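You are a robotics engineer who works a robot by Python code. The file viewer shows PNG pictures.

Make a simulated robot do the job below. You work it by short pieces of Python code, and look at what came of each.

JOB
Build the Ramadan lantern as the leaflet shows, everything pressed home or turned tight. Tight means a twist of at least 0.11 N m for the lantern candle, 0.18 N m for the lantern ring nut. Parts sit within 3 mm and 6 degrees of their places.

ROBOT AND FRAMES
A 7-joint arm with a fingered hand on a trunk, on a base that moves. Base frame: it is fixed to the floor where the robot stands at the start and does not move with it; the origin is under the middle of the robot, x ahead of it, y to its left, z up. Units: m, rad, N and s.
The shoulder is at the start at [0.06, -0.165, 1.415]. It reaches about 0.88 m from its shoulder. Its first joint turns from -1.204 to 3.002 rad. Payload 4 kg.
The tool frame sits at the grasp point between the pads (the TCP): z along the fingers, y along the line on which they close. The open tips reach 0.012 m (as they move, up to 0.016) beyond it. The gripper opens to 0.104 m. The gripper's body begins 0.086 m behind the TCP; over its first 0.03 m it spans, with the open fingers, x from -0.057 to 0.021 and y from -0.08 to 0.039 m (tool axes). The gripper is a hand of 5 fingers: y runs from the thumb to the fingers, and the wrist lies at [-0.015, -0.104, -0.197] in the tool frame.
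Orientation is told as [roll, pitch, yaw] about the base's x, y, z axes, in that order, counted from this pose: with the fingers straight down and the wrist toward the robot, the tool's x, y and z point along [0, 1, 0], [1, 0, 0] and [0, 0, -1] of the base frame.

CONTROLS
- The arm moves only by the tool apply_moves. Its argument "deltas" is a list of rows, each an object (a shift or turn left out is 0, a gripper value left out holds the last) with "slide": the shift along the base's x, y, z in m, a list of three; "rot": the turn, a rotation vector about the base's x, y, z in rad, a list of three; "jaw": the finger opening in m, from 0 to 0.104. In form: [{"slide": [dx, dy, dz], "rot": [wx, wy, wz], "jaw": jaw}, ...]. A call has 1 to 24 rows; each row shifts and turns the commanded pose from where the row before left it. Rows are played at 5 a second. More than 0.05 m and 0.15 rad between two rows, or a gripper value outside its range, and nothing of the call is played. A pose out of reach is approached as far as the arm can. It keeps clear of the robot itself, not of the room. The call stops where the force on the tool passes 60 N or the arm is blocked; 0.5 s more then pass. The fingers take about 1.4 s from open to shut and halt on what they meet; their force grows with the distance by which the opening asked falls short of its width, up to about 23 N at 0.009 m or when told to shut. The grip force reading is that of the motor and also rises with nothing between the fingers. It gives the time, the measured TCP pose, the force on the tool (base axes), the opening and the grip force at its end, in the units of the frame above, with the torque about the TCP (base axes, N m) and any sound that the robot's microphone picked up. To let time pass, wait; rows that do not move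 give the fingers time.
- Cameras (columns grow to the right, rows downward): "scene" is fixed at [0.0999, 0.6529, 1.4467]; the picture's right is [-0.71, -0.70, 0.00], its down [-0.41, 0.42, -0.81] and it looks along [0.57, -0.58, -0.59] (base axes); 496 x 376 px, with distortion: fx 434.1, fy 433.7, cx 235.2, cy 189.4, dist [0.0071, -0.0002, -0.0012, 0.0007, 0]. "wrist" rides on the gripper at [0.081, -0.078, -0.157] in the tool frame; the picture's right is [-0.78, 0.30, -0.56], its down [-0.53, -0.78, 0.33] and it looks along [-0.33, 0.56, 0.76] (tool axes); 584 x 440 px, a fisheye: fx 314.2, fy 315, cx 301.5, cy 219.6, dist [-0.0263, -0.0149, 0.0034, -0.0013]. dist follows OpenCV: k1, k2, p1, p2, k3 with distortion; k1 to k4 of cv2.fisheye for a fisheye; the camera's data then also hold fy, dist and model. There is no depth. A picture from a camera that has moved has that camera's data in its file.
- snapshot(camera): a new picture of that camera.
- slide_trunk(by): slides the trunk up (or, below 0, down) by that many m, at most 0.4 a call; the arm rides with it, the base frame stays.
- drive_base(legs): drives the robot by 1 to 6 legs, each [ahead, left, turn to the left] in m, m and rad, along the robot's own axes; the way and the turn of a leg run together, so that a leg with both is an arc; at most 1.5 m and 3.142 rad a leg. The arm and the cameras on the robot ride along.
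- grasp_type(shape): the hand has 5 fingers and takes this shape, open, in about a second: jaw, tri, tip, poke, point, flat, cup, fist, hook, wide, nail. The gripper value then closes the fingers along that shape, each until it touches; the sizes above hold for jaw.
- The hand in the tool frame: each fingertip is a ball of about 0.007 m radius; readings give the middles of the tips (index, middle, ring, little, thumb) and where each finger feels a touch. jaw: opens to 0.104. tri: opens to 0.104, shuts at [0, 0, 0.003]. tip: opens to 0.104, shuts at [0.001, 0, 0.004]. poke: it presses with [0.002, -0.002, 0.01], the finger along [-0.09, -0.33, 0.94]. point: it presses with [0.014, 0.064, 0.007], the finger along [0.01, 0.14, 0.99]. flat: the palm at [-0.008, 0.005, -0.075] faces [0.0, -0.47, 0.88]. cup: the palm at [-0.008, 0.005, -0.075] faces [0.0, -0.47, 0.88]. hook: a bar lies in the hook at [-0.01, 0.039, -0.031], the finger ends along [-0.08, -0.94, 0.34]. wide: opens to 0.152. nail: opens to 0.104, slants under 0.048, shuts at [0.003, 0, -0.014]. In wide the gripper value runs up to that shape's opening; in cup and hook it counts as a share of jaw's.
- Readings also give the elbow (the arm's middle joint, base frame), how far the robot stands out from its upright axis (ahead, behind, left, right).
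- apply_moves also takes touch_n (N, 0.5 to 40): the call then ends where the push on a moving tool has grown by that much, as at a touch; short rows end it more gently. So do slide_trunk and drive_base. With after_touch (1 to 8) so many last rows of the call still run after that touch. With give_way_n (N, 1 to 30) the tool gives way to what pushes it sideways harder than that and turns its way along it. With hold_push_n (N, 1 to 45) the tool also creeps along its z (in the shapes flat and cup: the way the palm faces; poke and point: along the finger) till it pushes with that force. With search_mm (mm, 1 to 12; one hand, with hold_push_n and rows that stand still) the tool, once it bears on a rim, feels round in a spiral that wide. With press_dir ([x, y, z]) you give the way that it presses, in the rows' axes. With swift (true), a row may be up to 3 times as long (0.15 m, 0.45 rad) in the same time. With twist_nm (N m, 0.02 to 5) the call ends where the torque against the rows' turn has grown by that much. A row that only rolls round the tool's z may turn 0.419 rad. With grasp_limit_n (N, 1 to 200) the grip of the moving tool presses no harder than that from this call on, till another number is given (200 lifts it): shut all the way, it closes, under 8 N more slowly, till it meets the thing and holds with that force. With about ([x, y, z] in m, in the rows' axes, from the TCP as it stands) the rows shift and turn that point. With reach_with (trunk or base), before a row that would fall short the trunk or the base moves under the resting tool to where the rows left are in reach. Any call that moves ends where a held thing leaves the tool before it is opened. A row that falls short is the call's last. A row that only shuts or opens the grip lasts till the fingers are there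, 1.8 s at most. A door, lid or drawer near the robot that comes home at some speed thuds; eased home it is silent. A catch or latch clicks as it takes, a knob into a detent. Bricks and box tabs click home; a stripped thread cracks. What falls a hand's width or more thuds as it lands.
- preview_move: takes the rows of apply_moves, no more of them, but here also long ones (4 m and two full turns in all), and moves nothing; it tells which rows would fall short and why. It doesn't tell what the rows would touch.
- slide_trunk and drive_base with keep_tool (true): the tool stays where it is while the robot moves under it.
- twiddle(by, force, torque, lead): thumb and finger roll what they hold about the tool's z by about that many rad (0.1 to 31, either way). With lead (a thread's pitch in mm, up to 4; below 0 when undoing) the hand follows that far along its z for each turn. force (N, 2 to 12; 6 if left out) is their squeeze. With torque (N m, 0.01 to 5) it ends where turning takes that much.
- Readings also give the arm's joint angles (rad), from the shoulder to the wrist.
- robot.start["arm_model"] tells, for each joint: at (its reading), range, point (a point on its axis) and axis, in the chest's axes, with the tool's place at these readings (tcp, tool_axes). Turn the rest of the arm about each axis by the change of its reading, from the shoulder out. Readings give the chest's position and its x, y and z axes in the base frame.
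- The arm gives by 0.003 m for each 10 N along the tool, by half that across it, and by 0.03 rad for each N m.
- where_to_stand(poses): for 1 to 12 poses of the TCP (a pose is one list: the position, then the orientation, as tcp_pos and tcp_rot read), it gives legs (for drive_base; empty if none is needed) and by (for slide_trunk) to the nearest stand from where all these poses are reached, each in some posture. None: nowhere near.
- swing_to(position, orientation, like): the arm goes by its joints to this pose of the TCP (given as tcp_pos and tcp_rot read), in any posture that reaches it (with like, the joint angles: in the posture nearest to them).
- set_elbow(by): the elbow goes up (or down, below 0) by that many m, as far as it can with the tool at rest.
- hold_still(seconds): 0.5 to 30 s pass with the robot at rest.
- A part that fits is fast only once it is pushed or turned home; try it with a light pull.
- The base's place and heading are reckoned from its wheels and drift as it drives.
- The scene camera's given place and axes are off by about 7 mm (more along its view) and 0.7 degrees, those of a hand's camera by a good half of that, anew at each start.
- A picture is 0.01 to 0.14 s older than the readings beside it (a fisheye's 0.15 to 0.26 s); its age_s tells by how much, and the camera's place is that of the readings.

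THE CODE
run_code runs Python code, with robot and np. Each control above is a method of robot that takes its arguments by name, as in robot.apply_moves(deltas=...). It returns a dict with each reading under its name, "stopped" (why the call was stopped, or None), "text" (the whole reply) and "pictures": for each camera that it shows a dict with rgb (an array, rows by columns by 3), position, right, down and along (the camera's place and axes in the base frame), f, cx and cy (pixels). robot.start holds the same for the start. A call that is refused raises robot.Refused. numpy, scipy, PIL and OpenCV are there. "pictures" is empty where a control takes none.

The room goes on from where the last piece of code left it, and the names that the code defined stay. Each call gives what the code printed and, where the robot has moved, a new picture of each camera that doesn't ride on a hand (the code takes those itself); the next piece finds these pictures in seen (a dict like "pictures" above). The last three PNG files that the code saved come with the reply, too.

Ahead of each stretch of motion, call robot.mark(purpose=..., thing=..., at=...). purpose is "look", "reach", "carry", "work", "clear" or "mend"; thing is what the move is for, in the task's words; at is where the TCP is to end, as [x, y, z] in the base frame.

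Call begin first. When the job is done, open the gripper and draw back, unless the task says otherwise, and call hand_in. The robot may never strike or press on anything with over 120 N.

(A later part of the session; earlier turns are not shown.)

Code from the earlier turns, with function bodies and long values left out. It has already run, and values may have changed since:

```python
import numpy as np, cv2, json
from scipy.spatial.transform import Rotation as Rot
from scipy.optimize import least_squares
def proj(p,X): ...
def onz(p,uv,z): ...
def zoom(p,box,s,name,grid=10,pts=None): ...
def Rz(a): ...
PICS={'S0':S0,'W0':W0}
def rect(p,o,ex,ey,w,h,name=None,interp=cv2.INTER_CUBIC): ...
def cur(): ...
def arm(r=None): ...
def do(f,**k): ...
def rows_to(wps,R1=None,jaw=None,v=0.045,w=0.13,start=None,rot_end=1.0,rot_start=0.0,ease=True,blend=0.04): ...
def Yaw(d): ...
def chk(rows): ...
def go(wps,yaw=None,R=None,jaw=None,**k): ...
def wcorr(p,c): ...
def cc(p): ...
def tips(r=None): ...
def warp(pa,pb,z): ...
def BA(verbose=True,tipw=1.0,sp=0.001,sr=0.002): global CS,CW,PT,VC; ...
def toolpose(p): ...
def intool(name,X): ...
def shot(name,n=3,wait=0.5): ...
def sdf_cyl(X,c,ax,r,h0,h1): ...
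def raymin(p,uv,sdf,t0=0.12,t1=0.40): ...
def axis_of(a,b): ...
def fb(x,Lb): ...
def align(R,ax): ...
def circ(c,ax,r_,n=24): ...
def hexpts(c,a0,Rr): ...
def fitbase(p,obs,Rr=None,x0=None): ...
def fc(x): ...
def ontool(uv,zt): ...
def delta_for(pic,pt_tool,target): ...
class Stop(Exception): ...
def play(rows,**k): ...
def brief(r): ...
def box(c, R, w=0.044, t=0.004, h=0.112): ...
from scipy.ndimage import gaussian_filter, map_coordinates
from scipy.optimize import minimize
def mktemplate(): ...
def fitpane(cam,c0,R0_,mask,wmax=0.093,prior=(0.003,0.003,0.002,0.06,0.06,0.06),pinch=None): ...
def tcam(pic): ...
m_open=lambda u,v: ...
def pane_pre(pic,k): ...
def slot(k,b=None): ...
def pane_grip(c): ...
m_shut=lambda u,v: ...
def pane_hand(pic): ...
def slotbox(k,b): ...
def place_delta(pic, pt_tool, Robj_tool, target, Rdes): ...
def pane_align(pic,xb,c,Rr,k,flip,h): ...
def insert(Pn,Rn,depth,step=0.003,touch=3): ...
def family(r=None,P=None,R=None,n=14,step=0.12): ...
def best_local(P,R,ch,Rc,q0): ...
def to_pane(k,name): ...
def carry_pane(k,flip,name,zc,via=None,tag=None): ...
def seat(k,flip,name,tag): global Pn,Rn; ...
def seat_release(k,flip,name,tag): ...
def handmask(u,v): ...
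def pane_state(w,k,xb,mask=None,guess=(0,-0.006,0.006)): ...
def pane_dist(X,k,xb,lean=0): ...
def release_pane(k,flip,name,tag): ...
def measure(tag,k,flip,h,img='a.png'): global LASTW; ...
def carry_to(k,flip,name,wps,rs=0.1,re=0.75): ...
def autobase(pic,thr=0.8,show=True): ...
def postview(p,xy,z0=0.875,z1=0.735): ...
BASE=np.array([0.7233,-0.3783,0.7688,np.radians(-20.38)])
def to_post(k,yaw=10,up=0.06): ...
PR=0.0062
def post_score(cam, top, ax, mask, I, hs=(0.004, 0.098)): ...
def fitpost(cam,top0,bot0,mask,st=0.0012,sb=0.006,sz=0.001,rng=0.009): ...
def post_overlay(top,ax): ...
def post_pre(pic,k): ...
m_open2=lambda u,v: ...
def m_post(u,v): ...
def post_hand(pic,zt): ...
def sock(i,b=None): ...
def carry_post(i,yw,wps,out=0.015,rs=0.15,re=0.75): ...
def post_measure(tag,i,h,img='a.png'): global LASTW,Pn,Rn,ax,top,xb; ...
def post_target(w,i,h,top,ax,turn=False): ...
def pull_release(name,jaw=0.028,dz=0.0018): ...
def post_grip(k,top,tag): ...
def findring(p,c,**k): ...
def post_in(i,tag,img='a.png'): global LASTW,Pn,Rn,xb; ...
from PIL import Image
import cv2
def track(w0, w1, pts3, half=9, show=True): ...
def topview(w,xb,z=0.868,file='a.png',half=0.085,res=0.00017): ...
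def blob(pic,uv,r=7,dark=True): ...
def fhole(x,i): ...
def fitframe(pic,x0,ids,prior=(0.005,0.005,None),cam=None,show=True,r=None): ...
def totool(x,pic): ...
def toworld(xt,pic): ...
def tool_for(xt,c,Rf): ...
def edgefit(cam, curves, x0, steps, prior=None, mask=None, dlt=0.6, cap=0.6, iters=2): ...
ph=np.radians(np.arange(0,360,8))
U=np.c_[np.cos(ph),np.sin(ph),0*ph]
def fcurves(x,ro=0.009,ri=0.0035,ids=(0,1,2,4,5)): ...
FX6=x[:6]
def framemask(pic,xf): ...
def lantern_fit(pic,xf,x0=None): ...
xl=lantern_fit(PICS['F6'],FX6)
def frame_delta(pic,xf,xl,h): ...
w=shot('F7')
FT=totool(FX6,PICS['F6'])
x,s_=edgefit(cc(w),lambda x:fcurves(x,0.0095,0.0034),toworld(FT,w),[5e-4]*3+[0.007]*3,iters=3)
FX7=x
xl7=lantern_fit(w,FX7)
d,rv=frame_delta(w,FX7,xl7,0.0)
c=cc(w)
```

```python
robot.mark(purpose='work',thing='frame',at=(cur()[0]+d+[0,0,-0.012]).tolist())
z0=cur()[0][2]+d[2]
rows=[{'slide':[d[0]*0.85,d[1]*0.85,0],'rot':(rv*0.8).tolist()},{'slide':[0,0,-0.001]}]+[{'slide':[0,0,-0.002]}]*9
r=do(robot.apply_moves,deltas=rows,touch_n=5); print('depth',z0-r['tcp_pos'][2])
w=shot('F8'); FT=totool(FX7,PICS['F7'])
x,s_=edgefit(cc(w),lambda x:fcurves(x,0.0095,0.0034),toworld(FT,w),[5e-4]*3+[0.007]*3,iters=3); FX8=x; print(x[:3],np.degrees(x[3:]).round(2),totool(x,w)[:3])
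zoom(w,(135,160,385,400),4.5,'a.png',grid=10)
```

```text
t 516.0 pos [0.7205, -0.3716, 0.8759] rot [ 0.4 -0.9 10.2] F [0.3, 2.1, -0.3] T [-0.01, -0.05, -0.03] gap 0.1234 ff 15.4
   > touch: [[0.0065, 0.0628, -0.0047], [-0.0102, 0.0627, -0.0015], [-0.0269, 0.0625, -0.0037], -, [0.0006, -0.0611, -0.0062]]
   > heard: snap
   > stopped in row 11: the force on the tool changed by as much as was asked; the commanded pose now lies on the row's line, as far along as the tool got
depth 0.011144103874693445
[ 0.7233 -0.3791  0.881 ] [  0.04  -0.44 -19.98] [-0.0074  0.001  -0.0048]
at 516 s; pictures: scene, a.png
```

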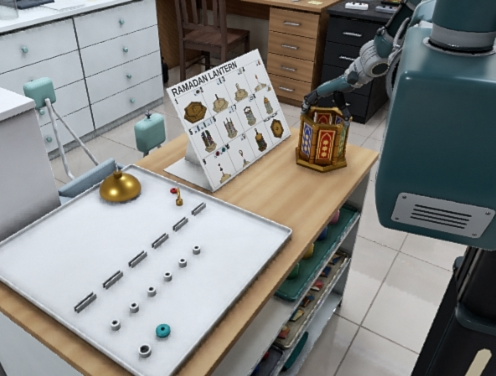

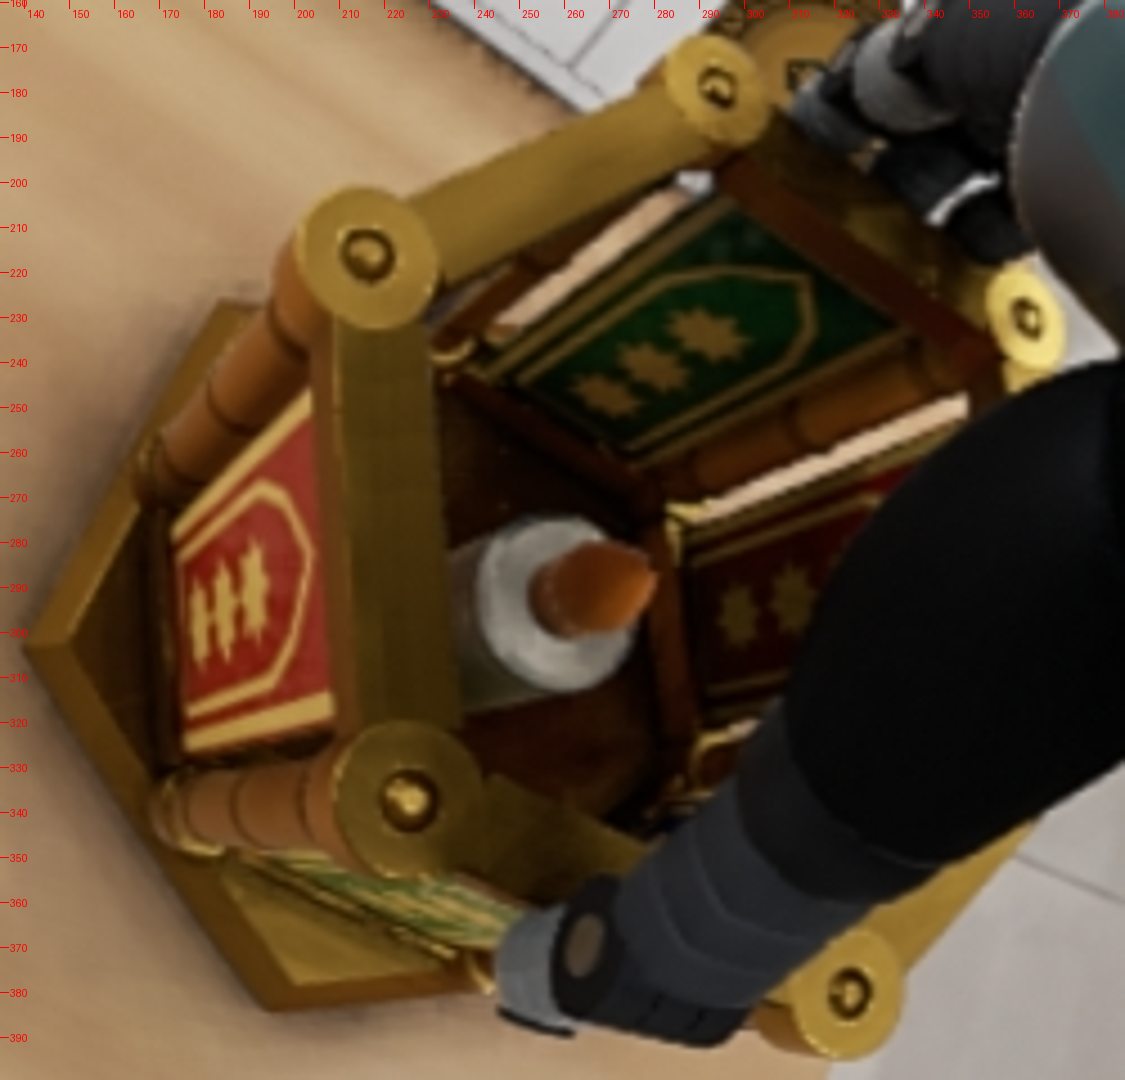

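```python
r=do(robot.apply_moves,deltas=[{'slide':[0,0,-0.0015]},{'slide':[0,0,-0.0015]},{},{},{}])
r=do(robot.apply_moves,deltas=[{'slide':[0,0,0.002]},{'slide':[0,0,0.002]},{},{},{}])
```

```text
t 517.5 pos [0.7205, -0.3715, 0.8756] rot [ 0.6 -1.  10.3] F [-1.1, 2.8, 4.5] T [0.02, -0.09, 0.03] gap 0.1225 ff 16.0
   > mean force: [-0.42, 2.86, 4.88]
   > touch: [[0.006, 0.0628, -0.0054], [-0.0108, 0.0627, -0.0024], [-0.0272, 0.0635, -0.0034], -, [0.0011, -0.0604, -0.0062]]
t 518.6 pos [0.7202, -0.3714, 0.8763] rot [ 0.4 -0.9 10.3] F [2.0, 1.9, -1.8] T [0.03, -0.05, 0.05] gap 0.1224 ff 16.1
   > mean force: [2.19, 1.73, -1.77]
   > touch: [[0.0069, 0.0631, -0.0049], [-0.0104, 0.063, -0.0018], [-0.0268, 0.0624, -0.004], -, [0.0005, -0.0608, -0.0057]]
at 519 s; pictures: scene
```

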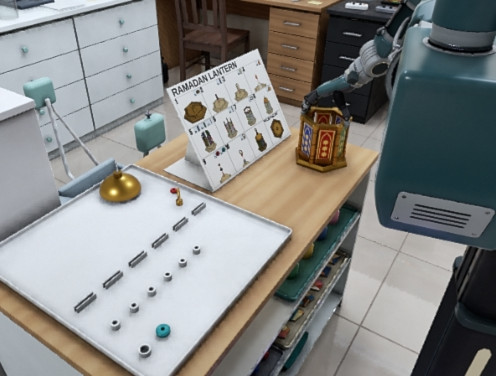

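```python
r=do(robot.apply_moves,deltas=[{'slide':[0,0,0.0008]},{},{},{}])
assert r['mean force'][2]<-2.0
robot.mark(purpose='clear',thing='frame',at=(cur()[0]+[0,0,0.05]).tolist())
r=do(robot.apply_moves,deltas=[{'slide':[0,0,-0.0012]},{'jaw':0.14},{},{}],grasp_limit_n=200)
w=shot('F9'); zoom(w,(135,160,385,400),4.5,'a.png',grid=10)
print([k for k in PICS])
```

```text
t 519.7 pos [0.7221, -0.3708, 0.8762] rot [ 0.6 -0.9 10.1] F [0.3, 1.3, -4.0] T [0.02, 0.0, 0.0] gap 0.1221 ff 16.0
   > mean force: [1.44, 0.75, -3.35]
   > touch: [[0.0061, 0.0626, -0.0041], [-0.0099, 0.0634, -0.0027], [-0.0274, 0.0632, -0.0051], -, [-0.0003, -0.0615, -0.006]]
t 521.4 pos [0.7197, -0.3707, 0.8765] rot [ 0.5 -0.9 10.1] F [0.3, 0.2, 0.0] T [0.01, -0.04, -0.02] gap 0.1406 ff 0.0
   > mean force: [0.12, 0.09, 0.14]
['S0', 'W0', 'W1', 'W2', 'W3', 'W4', 'W5', 'W6', 'W7', 'W7b', 'W7c', 'W8', 'W9', 'W10', 'W11', 'W12', 'W13', 'W14', 'W15', 'W16', 'W17', 'W18', 'W19', 'W20', 'W21', 'W22', 'W23', 'W24', 'W25', 'W26', 'W27', 'W28', 'W29', 'W30', 'W31', 'W32', 'W33', 'W34', 'W35', 'W36', 'W37', 'W38', 'W39', 'W40', 'W41', 'W42', 'W43', 'W44', 'W45a', 'W45b', 'W46', 'W47', 'W48', 'W49a', 'W49b', 'W49c', 'W50', 'W51', 'W52', 'W53', 'W54', 'W55a', 'W55b', 'W55c', 'W56', 'W57', 'W58a', 'W58b', 'W58c', 'W59', 'W60', 'W61a', 'W61b', 'W61c', 'W62', 'W63', 'W64', 'W65', 'W66', 'W67', 'W68', 'W69', 'W70', 'W71', 'W72', 'P4a', 'P4b', 'P4c', 'P4d', 'P4e', 'P3a', 'P3b', 'P3c', 'P3d', 'P3e', 'P2a', 'P2b', 'P2c', 'P2d', 'P2e', 'P2f', 'P1a', 'P1b', 'P1c', 'P1d', 'P1e', 'M5a', 'M5b', 'M2a', 'M2b', 'F1', 'F2', 'F3', 'F4', 'F5', 'F6', 'F7', 'F8', 'F9']
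at 522 s; pictures: scene, a.png
```

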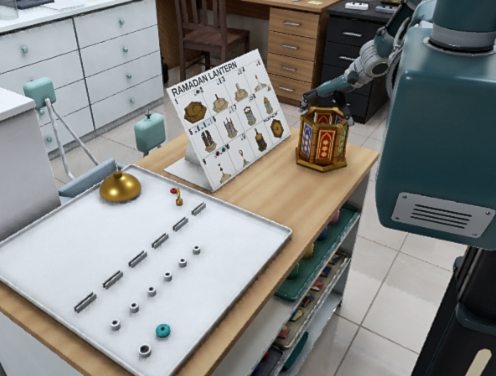

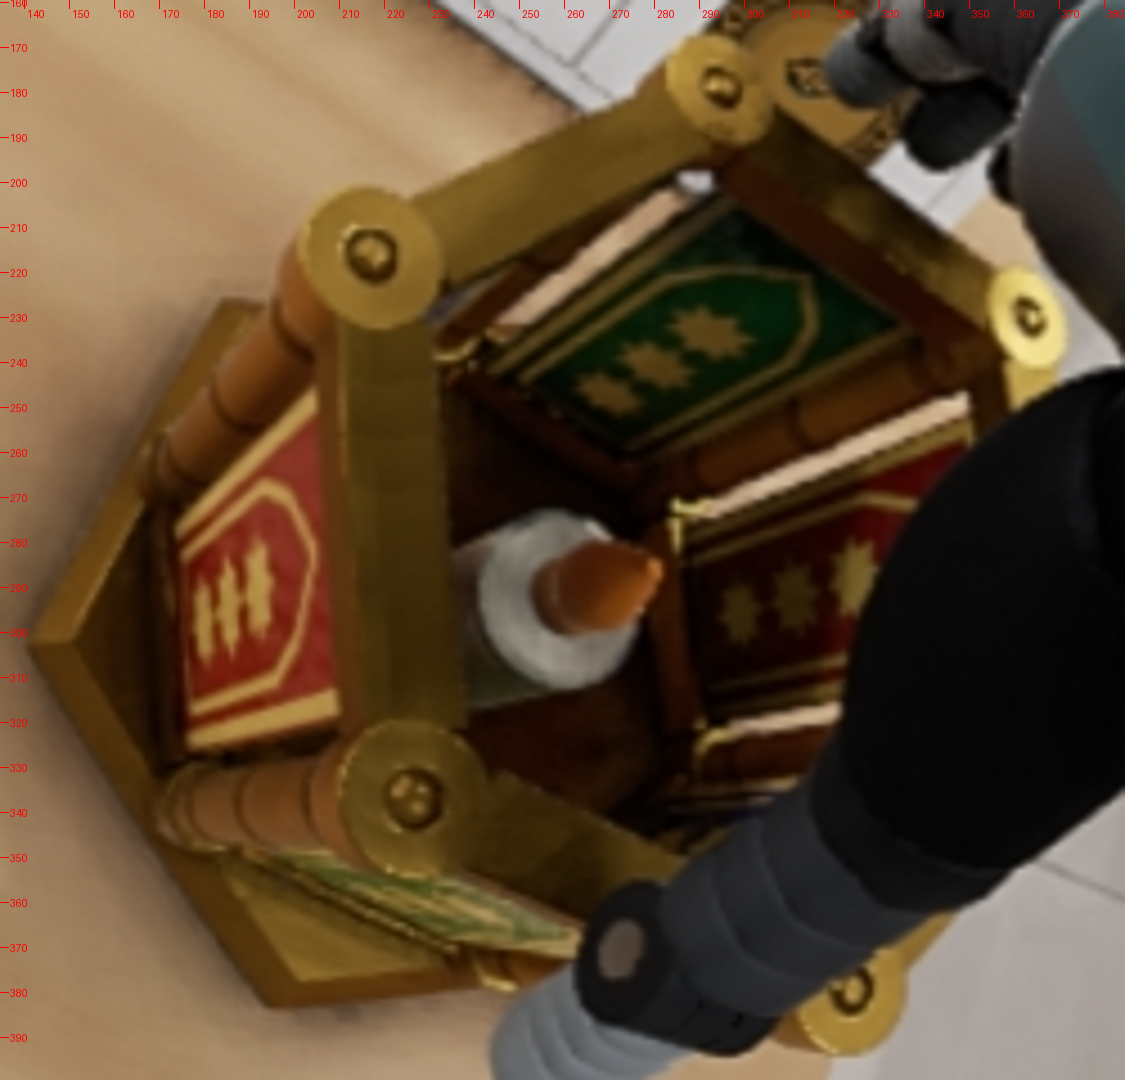

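```python
def views(X,rad,names=None):
    out=[]
    for k,p in PICS.items():
        if names and k not in names: continue
        try:
            c=cc(p) if not k.startswith('S') else p
            uv=proj(c,X); dist=np.linalg.norm(X-np.array(c['position']))
            if (X-np.array(c['position']))@np.array(c['along'])>0 and 10<uv[0]<574 and 10<uv[1]<430:
                u,v=uv.astype(int); b=p['rgb'][max(v-4,0):v+5,max(u-4,0):u+5].reshape(-1,3).mean(0)
                out.append((round(dist,3),k,uv.round(),b.round()))
        except Exception as e: pass
    return sorted(out,key=lambda t:t[0])
def montage(X,rad,names,file,size=330,cols=4,pts=None):
    tiles=[]
    for k in names:
        p=PICS[k]; c=cc(p) if not k.startswith('S') else p; o=np.array(c['position']); z=X-o; z/=np.linalg.norm(z)
        ex=np.cross(z,[0,0,1]); ex/=np.linalg.norm(ex); ey=np.cross(z,ex)
        im=np.ascontiguousarray(rect(c,X-rad*ex-rad*ey,2*rad*ex,2*rad*ey,size,size).clip(0,255).astype(np.uint8))
        if pts is not None:
            for Q in pts:
                q=o+(Q-o)*((X-o)@z)/((Q-o)@z)-X; cv2.circle(im,(int((q@ex/rad+1)/2*size),int((q@ey/rad+1)/2*size)),1,(255,0,255),-1)
        cv2.putText(im,'%s el%.0f az%.0f'%(k,np.degrees(-np.arcsin(z[2])),np.degrees(np.arctan2(z[1],z[0]))),(3,14),0,0.5,(255,0,0),1); tiles.append(im)
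    while len(tiles)%cols: tiles.append(np.zeros_like(tiles[0]))
    Image.fromarray(np.vstack([np.hstack(tiles[i:i+cols]) for i in range(0,len(tiles),cols)])).save(file)
DX=np.array([1.003,0.1675,0.79])
vs=[v for v in views(DX,0.07) if v[3][0]>v[3][2]*1.6 and v[3][0]>60]
print([(v[0],v[1]) for v in vs])
montage(DX,0.075,[v[1] for v in vs][:12],'a.png')
```

```text
[(np.float64(0.394), 'W34'), (np.float64(0.404), 'W43'), (np.float64(0.424), 'W17'), (np.float64(0.479), 'W63'), (np.float64(0.479), 'W64'), (np.float64(0.498), 'W62'), (np.float64(0.498), 'W70'), (np.float64(0.508), 'W5'), (np.float64(0.514), 'W69'), (np.float64(0.52), 'P4b'), (np.float64(0.542), 'W4'), (np.float64(0.544), 'P3b'), (np.float64(0.574), 'W3'), (np.float64(0.579), 'W31'), (np.float64(0.58), 'W30'), (np.float64(0.59), 'W29'), (np.float64(0.695), 'W54'), (np.float64(0.706), 'W2'), (np.float64(0.897), 'W1'), (np.float64(0.953), 'W0'), (np.float64(1.218), 'S0')]
at 522 s; pictures: a.png
```

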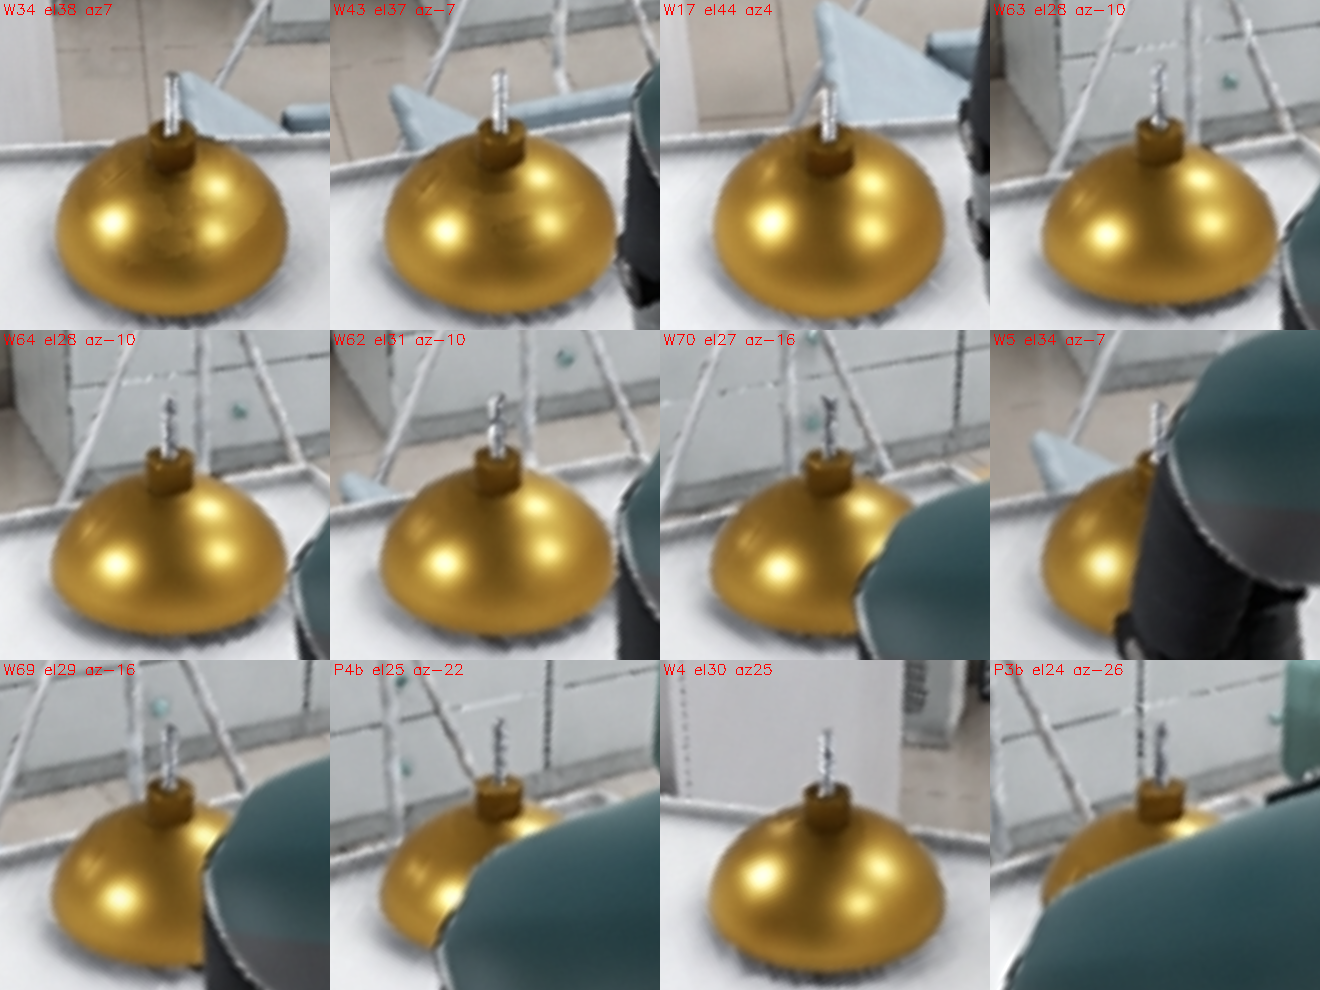

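```python
montage(DX+[0,0,0.025],0.035,['W34','W43','W17','W63','W4','P4b'],'a.png',size=440,cols=3)
NX=np.array([0.865,0.09,0.76])
vs=views(NX,0.05); print([(float(v[0]),v[1],v[3].astype(int).tolist()) for v in vs[:40]])
montage(NX,0.055,['W17','W34','W43','W63','W4','W5'],'b.png',size=440,cols=3)
```

```text
[(0.323, 'W34', [220, 220, 222]), (0.347, 'W43', [221, 223, 226]), (0.369, 'W17', [230, 231, 235]), (0.386, 'W47', [8, 8, 9]), (0.405, 'W63', [56, 57, 58]), (0.405, 'W64', [57, 57, 59]), (0.429, 'W62', [27, 28, 30]), (0.431, 'W53', [50, 50, 51]), (0.434, 'W70', [33, 35, 37]), (0.435, 'W4', [51, 62, 106]), (0.44, 'W5', [90, 100, 95]), (0.452, 'W69', [8, 9, 9]), (0.465, 'P4b', [49, 69, 72]), (0.472, 'W31', [51, 79, 85]), (0.473, 'W30', [51, 79, 85]), (0.483, 'P4a', [23, 23, 25]), (0.488, 'W56', [46, 46, 48]), (0.489, 'W29', [48, 67, 72]), (0.496, 'P3b', [33, 58, 63]), (0.504, 'W45b', [0, 0, 0]), (0.504, 'W46', [0, 0, 0]), (0.51, 'W45a', [0, 0, 0]), (0.513, 'P3a', [36, 57, 60]), (0.515, 'W44', [98, 98, 100]), (0.536, 'P2b', [29, 53, 58]), (0.541, 'W59', [39, 40, 42]), (0.541, 'P1c', [203, 194, 180]), (0.547, 'P1d', [202, 193, 182]), (0.549, 'P2a', [31, 56, 60]), (0.55, 'F7', [202, 190, 177]), (0.553, 'F6', [198, 188, 175]), (0.572, 'P1b', [38, 62, 68]), (0.58, 'W55b', [195, 186, 175]), (0.58, 'W55c', [203, 193, 176]), (0.581, 'W7', [143, 133, 110]), (0.581, 'W7b', [144, 134, 111]), (0.582, 'W7c', [143, 133, 110]), (0.584, 'W54', [193, 183, 169]), (0.587, 'W55a', [193, 185, 176]), (0.589, 'P1a', [30, 55, 61])]
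at 522 s; pictures: a.png, b.png
```

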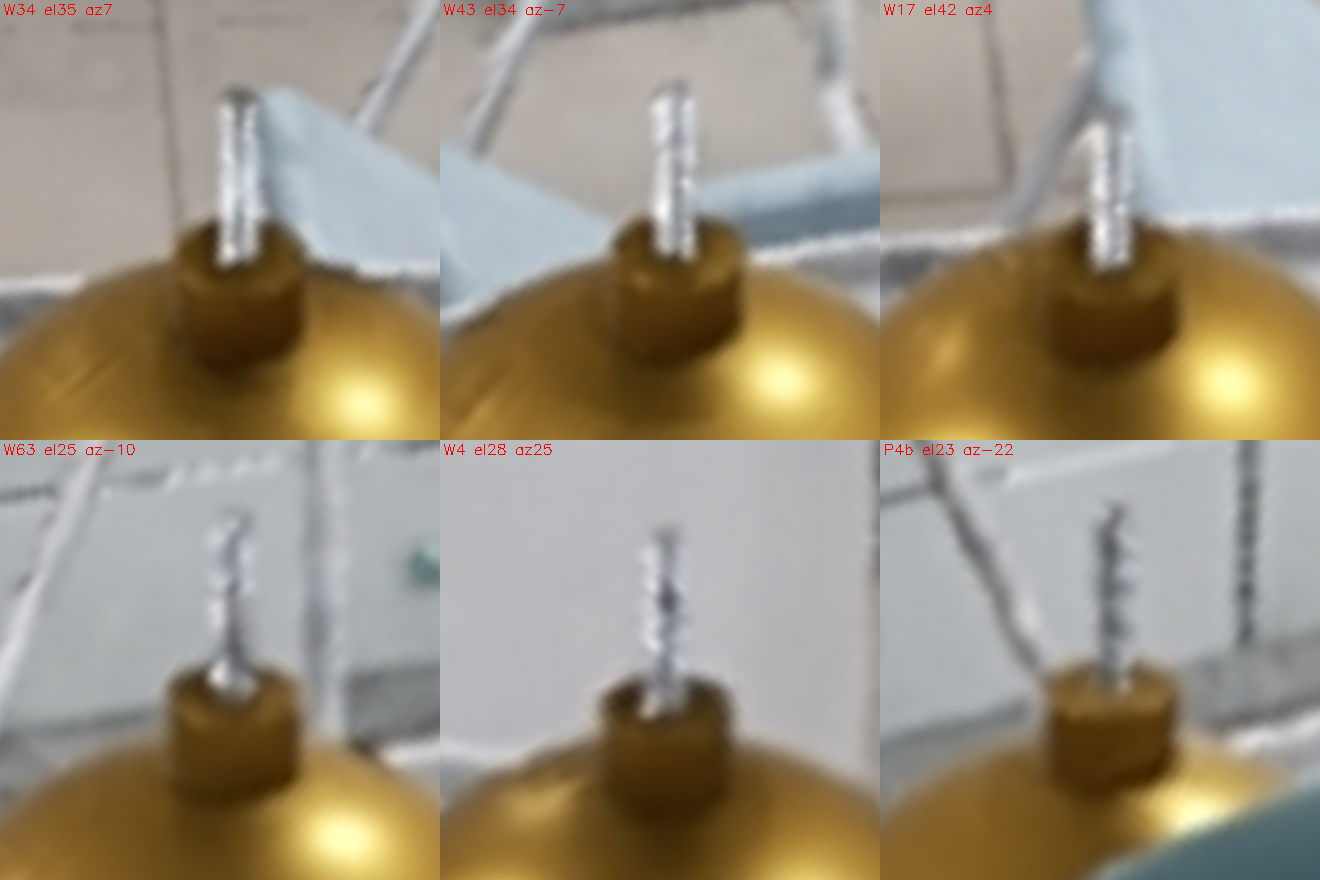

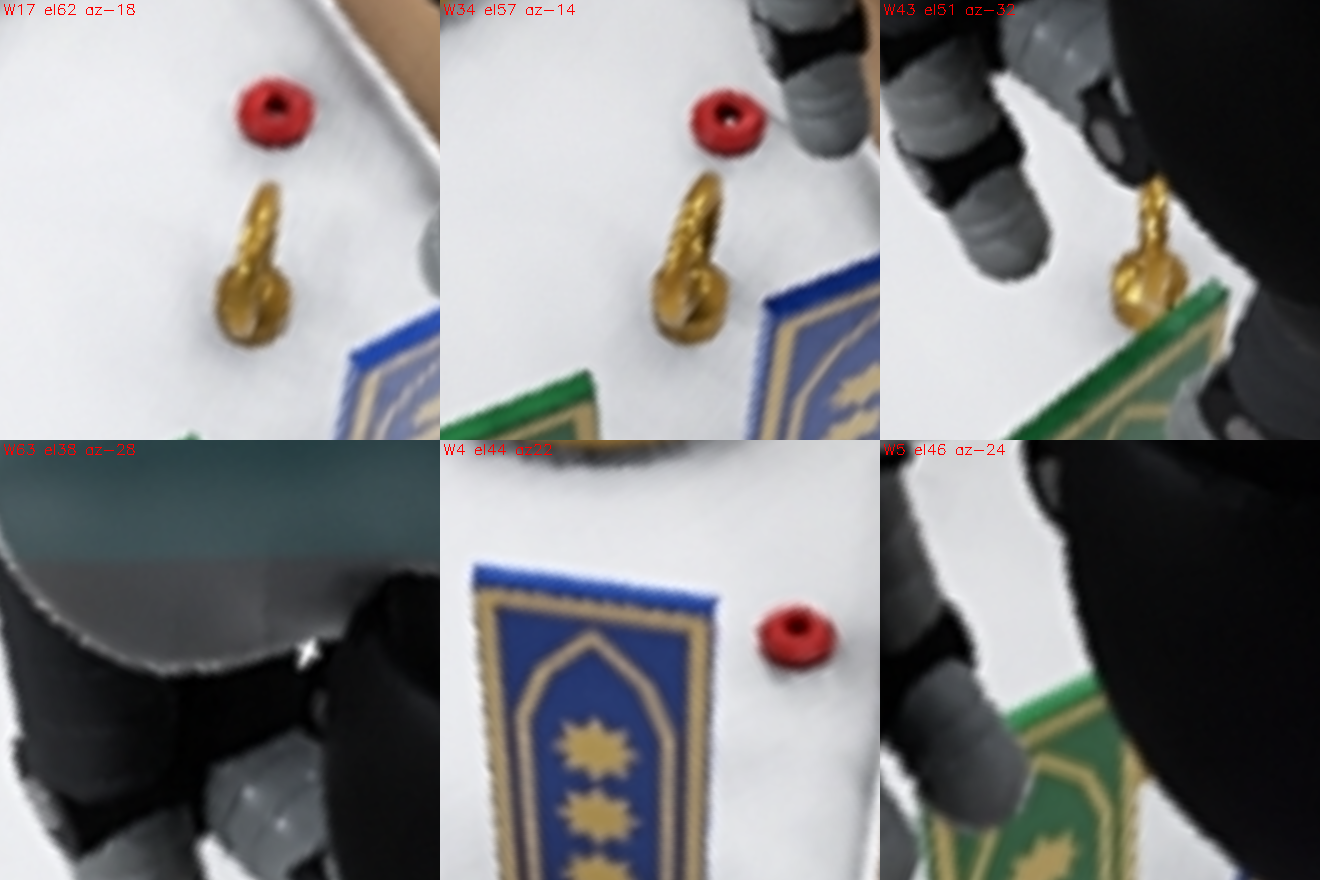

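```python
def mtri(X,rad,size,obs):
    A=np.zeros((3,3)); b=np.zeros(3); L=[]
    for k,(px,py) in obs.items():
        p=PICS[k]; c=cc(p) if not k.startswith('S') else p; o=np.array(c['position']); z=X-o; z/=np.linalg.norm(z)
        ex=np.cross(z,[0,0,1]); ex/=np.linalg.norm(ex); ey=np.cross(z,ex)
        q=X+ex*rad*(2*(px%size)/size-1)+ey*rad*(2*(py%size)/size-1); d=q-o; d/=np.linalg.norm(d)
        M=np.eye(3)-np.outer(d,d); A+=M; b+=M@o; L.append((M,o))
    Y=np.linalg.solve(A,b); print(Y,'res mm',[round(float(np.linalg.norm(M@(Y-o))*1000),1) for M,o in L]); return Y
X_=DX+[0,0,0.025]
KT=mtri(X_,0.035,440,{'W34':(240,255),'W43':(677,250),'W17':(1112,258),'W63':(233,691),'W4':(666,704),'P4b':(1113,686)})
RT=mtri(X_,0.035,440,{'W34':(238,99),'W43':(675,92),'W17':(1110,118),'W63':(233,520),'W4':(663,533),'P4b':(1114,512)})
montage(np.array([0.90,-0.27,0.83]),0.14,['F6','P1c','P3e','P4e','W72','W66'],'a.png',size=520,cols=3)
```

```text
[1.0011 0.1652 0.8098] res mm [1.1, 0.5, 0.8, 0.7, 1.2, 1.3]
[1.0001 0.1655 0.8398] res mm [1.1, 0.4, 1.1, 0.5, 0.6, 1.2]
at 522 s; pictures: a.png
```

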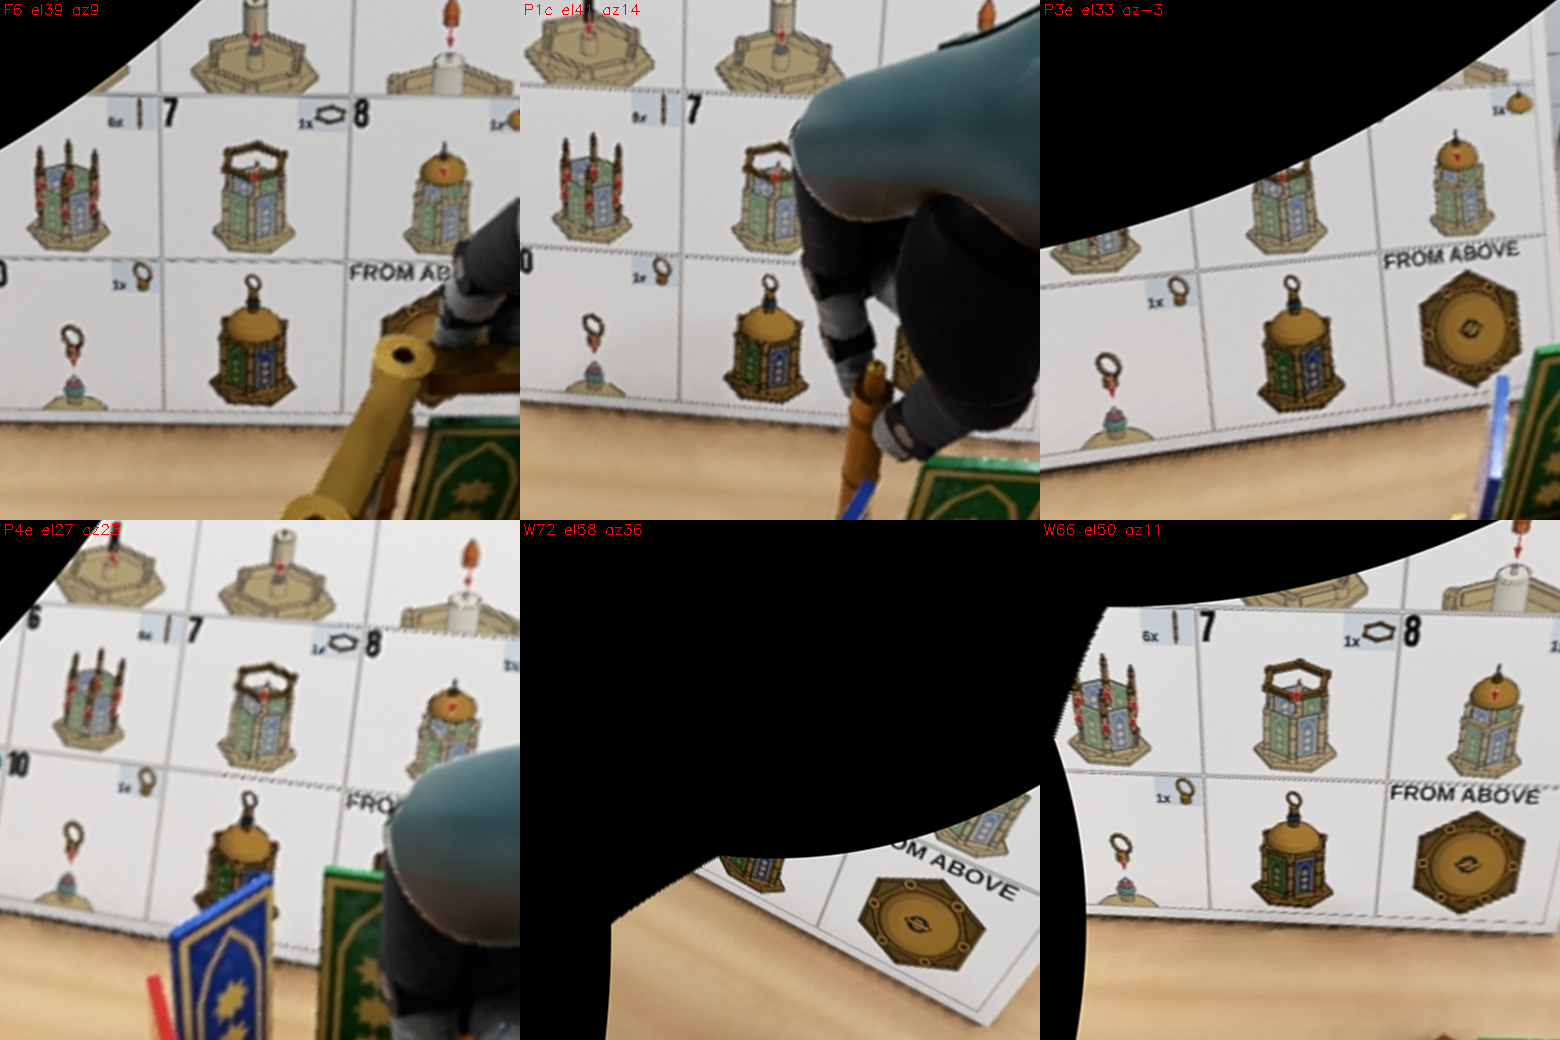

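```python
robot.mark(purpose='reach',thing='dome',at=[1.001,0.165,0.808])
P,R=cur()
rows=rows_to([P+[0,0,0.05],[0.76,-0.06,0.93],[0.83,0.12,0.92],[0.96,0.17,0.895],[1.0,0.165,0.868]],Yaw(20),None,rot_start=0.1,rot_end=0.9,blend=0.04)
for i,rw in enumerate(rows):
    if i>=5: rw['jaw']=0.095
ok,t=chk(rows+[{'slide':[0,0,-0.03]},{'slide':[0,0,-0.035]}]); print(ok,t[:300],len(rows))
assert ok
play(rows); arm()
r=do(robot.grasp_type,shape='tip')
w=shot('D1'); tips()
zoom(w,(0,0,584,440),2,'a.png',grid=50,pts=proj(cc(w),np.array([KT,RT])))
```

```text
True every row is in reach
fingertips at the last pose, as now bent (base frame): [[1.07, 0.196, 0.812], [1.077, 0.18, 0.811], [1.083, 0.165, 0.815], [1.085, 0.148, 0.836], [0.929, 0.138, 0.812]] 18
t 526.1 pos [0.999, 0.1633, 0.868] rot [-0.1 -0.2 19.9] F [-0.2, 0.0, 0.2] T [0.02, 0.0, -0.02] gap 0.0964 ff 0.1
   q [1.077, 0.574, -1.044, 1.026, 0.789, -0.967, 0.518] elb [0.6589, -0.0958, 1.0828] chest [0.2313, 0.0778, 1.2143]
t 527.0 pos [0.9987, 0.1638, 0.8673] rot [-0.2 -0.1 19.9] F [-0.5, -1.1, 0.4] T [0.04, -0.01, 0.0] gap 0.0947 ff 0.1
   tips [[0.0003, 0.0558, 0.0048], [-0.009, -0.0039, -0.0465], [-0.0243, -0.0079, -0.0539], [-0.0359, -0.0092, -0.0613], [0.0, -0.0599, 0.0008]]
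at 528 s; pictures: scene, a.png
```

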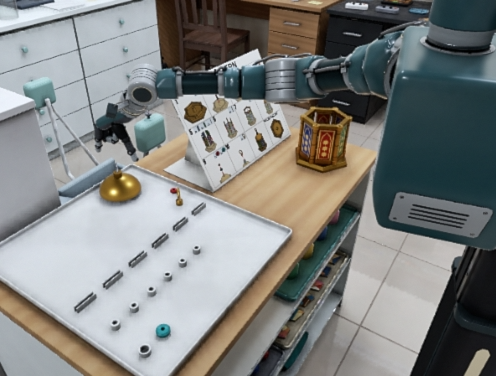

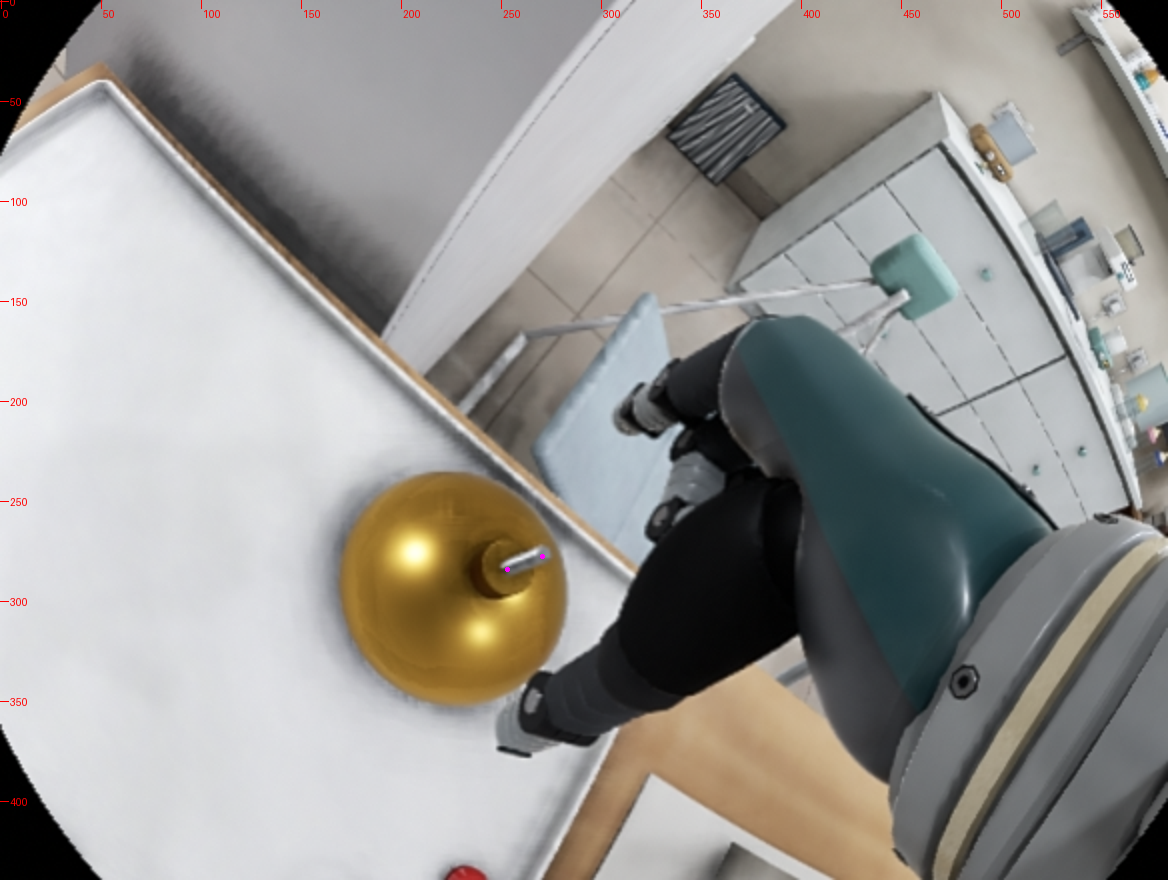

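```python
def dome_sil(cam,kt,ax,a,b,zc,n=90):
    # outline of a half ellipsoid whose equator lies zc below the knob top; ax points up
    o=np.array(cam['position']); e1=np.cross(ax,[0,1,0.01]); e1/=np.linalg.norm(e1); e2=np.cross(ax,e1); B=np.c_[e1*a,e2*a,ax*b]; c0=kt-ax*zc
    q=np.linalg.solve(B,o-c0); L=np.linalg.norm(q); q/=L; f1=np.cross(q,[0,0,1.]); f1/=np.linalg.norm(f1); f2=np.cross(q,f1)
    t=np.linspace(0,2*np.pi,n,endpoint=False); S_=q/L+np.sqrt(1-1/L**2)*(np.outer(np.cos(t),f1)+np.outer(np.sin(t),f2))
    low=S_[:,2]<0; S_[low,2]=0; S_[low]/=np.linalg.norm(S_[low],axis=1)[:,None]
    X=c0+S_@B.T; N=S_@np.linalg.inv(B); N/=np.linalg.norm(N,axis=1)[:,None]; return X,N
def outline(pic,X,N,srch=5):
    c=pic; g=c['rgb'].astype(float); sat=np.log(g[...,0]+8)-np.log(g[...,2]+8)
    u=proj(c,X); un=proj(c,X+N*0.0005)-u; un/=np.linalg.norm(un,axis=1)[:,None]; t=np.arange(-srch,srch+.01,0.2); out=[]
    for p_,n_ in zip(u,un):
        Q=p_+t[:,None]*n_; V=np.stack([map_coordinates(g[...,k],[Q[:,1],Q[:,0]],order=1) for k in range(3)],1)
        s_=V[:,0]-V[:,2]; gr=gaussian_filter(-np.gradient(s_),2.5); j=gr.argmax()
        out.append(Q[j] if gr[j]>1.5 and 2<j<len(t)-3 and s_[-1]<15 else [np.nan]*2)
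    return np.array(out)
names=['D1','W34','W43','W17','W63','W4']; up=np.array([0,0,1.])
par=np.array([0.054,0.045,0.058]); kts={k:KT.copy() for k in names}
for it in range(3):
    O={k:outline(cc(PICS[k]),*dome_sil(cc(PICS[k]),kts[k],up,*par),srch=6 if it==0 else 3) for k in names}
    def res(x):
        out=[]
        for j,k in enumerate(names):
            c=cc(PICS[k]); kt=KT+x[3+3*j:6+3*j]; X,N=dome_sil(c,kt,up,*x[:3]); u=proj(c,X); un=proj(c,X+N*0.0005)-u; un/=np.linalg.norm(un,axis=1)[:,None]
            e=((O[k]-u)*un).sum(1); out+= [np.nan_to_num(e)/0.4,x[3+3*j:6+3*j]/0.0006]
        return np.concatenate(out)
    s=least_squares(res,np.r_[par,np.zeros(3*len(names))],x_scale=0.001,loss='soft_l1'); par=s.x[:3]; kts={k:KT+s.x[3+3*j:6+3*j] for j,k in enumerate(names)}
    print(par,np.sqrt(np.mean(s.fun**2)).round(2),kts['D1'])
w=PICS['D1']; c=cc(w); kt=kts['D1']
zoom(w,(160,225,295,360),8,'a.png',grid=10,pts=np.vstack([proj(c,dome_sil(c,kt,up,*par)[0]),proj(c,circ(kt,up,0.0105,20)),proj(c,circ(kt+up*0.03,up,0.003,8))]))
montage(DX,0.075,names,'b.png',size=400,cols=3,pts=circ(KT-up*par[2],up,par[0],60))
```

```text
[0.0545 0.0426 0.0578] 1.81 [1.0007 0.1661 0.8128]
[0.0545 0.0418 0.0574] 0.55 [1.0006 0.1662 0.8129]
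[0.0545 0.0418 0.0575] 0.54 [1.0006 0.1661 0.8129]
at 528 s; pictures: a.png, b.png
```

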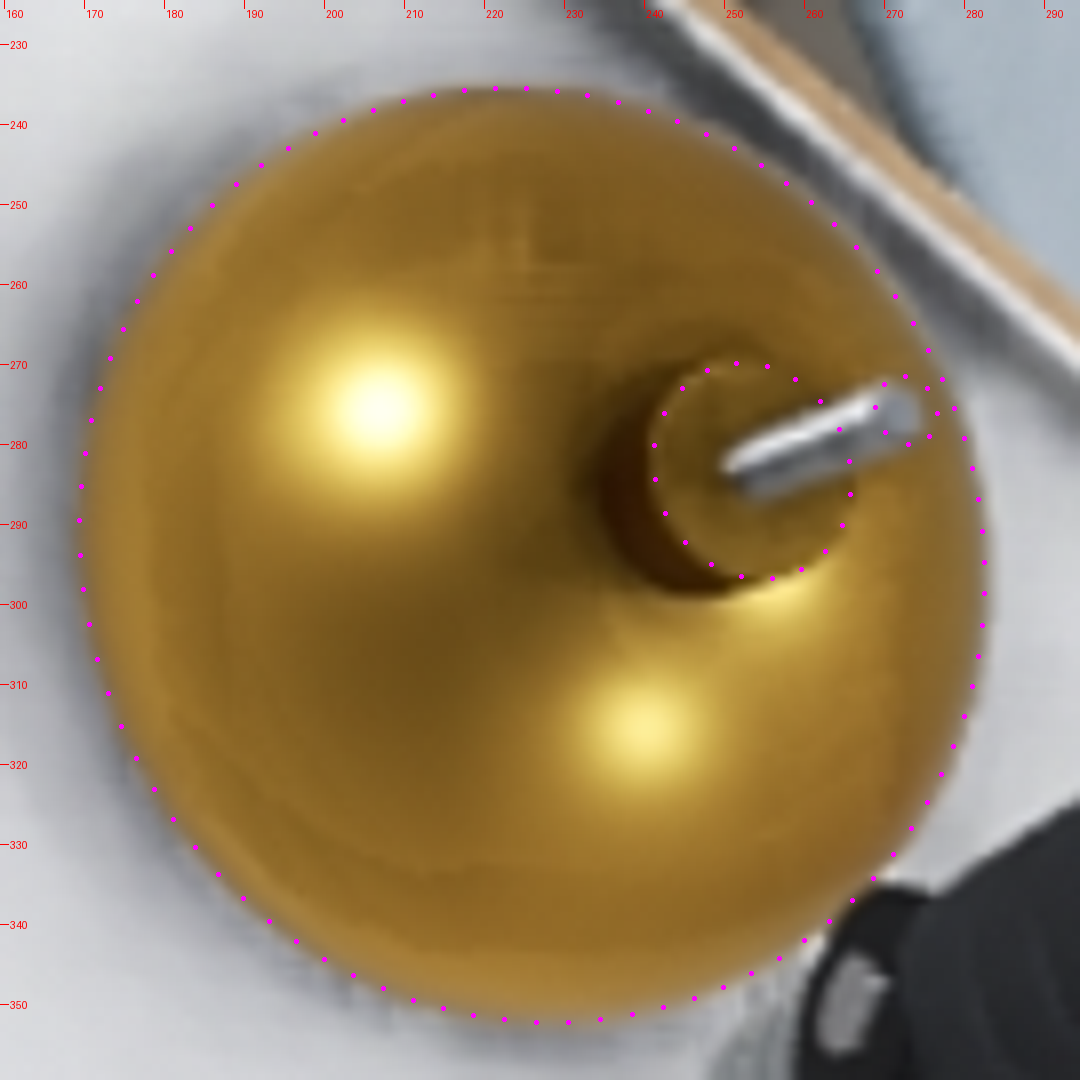

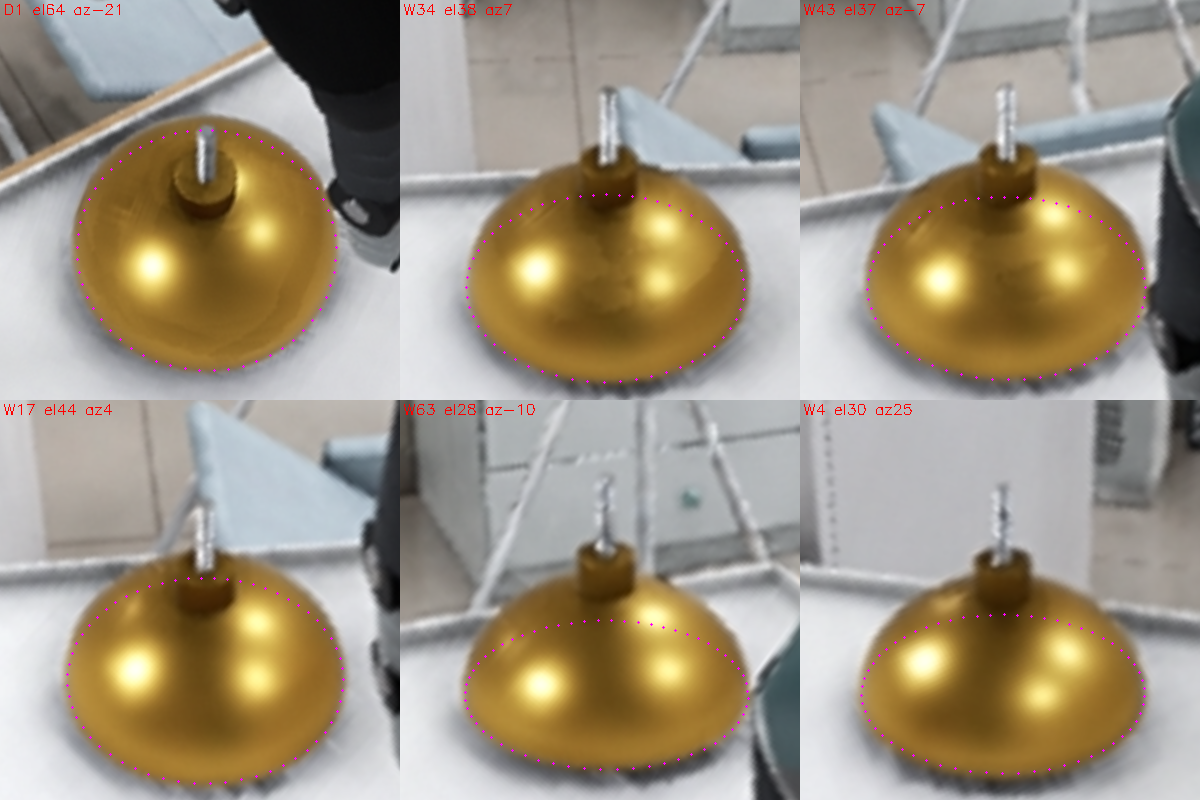

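```python
DP=par.copy()
kt=onz(cc(PICS['D1']),proj(cc(PICS['D1']),kts['D1']),0.8112); print(kt)
P,R=cur()
go([[kt[0],kt[1],0.845],[kt[0],kt[1],0.809]],yaw=20,jaw=0.036,v=0.014,blend=0.005)
w=shot('D2'); tips(); c=cc(w)
def dome_fit(pic,kt0,ax0,mask=None,tilt=0.1,show=True,kw=1.0,srch=4):
    c=cc(pic); x=np.zeros(5)
    e1=np.cross(ax0,[0,1,0.01]); e1/=np.linalg.norm(e1); e2=np.cross(ax0,e1)
    def un(x): a=ax0+e1*x[3]+e2*x[4]; return kt0+x[:3],a/np.linalg.norm(a)
    def cv(x):
        kt,a=un(x); X,N=dome_sil(c,kt,a,*DP); f1=np.cross(a,e2); f1/=np.linalg.norm(f1); f2=np.cross(a,f1); N2=np.outer(np.cos(ph),f1)+np.outer(np.sin(ph),f2)
        return np.vstack([X,kt+N2*0.0107]),np.vstack([N,N2])
    best=None
    for dz in (-0.002,0,0.002):
        ray_=kt0-np.array(c['position']); ray_/=-ray_[2]
        xx,s_=edgefit(c,cv,np.r_[-ray_*dz,0,0],[7e-4]*3+[min(0.015,tilt)]*2,prior=np.array([0.01]*3+[tilt]*2),mask=mask,dlt=0.8,iters=2)
        if best is None or s_>best[1]: best=(xx,s_)
    kt,a=un(best[0]); Pp,Rq=toolpose(pic)
    if show: print('knob top',kt,'axis',a,'tool',Rq.T@(kt-Pp),Rq.T@a,'score %.3f'%best[1])
    return kt,a,proj(c,cv(best[0])[0])
kt2,a2,pts=dome_fit(w,kt,up,tilt=0.004)
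zoom(w,(170,200,350,380),6,'a.png',grid=10,pts=np.vstack([pts,proj(c,circ(kt2+up*0.029,up,0.003,8))]))
```

```text
[1.0014 0.1658 0.8112]
t 532.4 pos [1.0041, 0.1655, 0.8093] rot [-0.1  0.  19.9] F [-0.2, -0.2, 0.3] T [0.02, -0.01, 0.04] gap 0.035 ff 0.0
   tips [[0.0007, 0.0256, 0.0039], [-0.009, -0.0039, -0.0465], [-0.0248, -0.0072, -0.0551], [-0.0374, -0.0081, -0.0616], [-0.0009, -0.0262, 0.0034]]
knob top [0.9996 0.1657 0.8113] axis [ 0.0022 -0.0063  1.    ] tool [ 0.0005 -0.0037 -0.001 ] [-0.008   0.0005 -1.    ] score 0.565
at 533 s; pictures: scene, a.png
```

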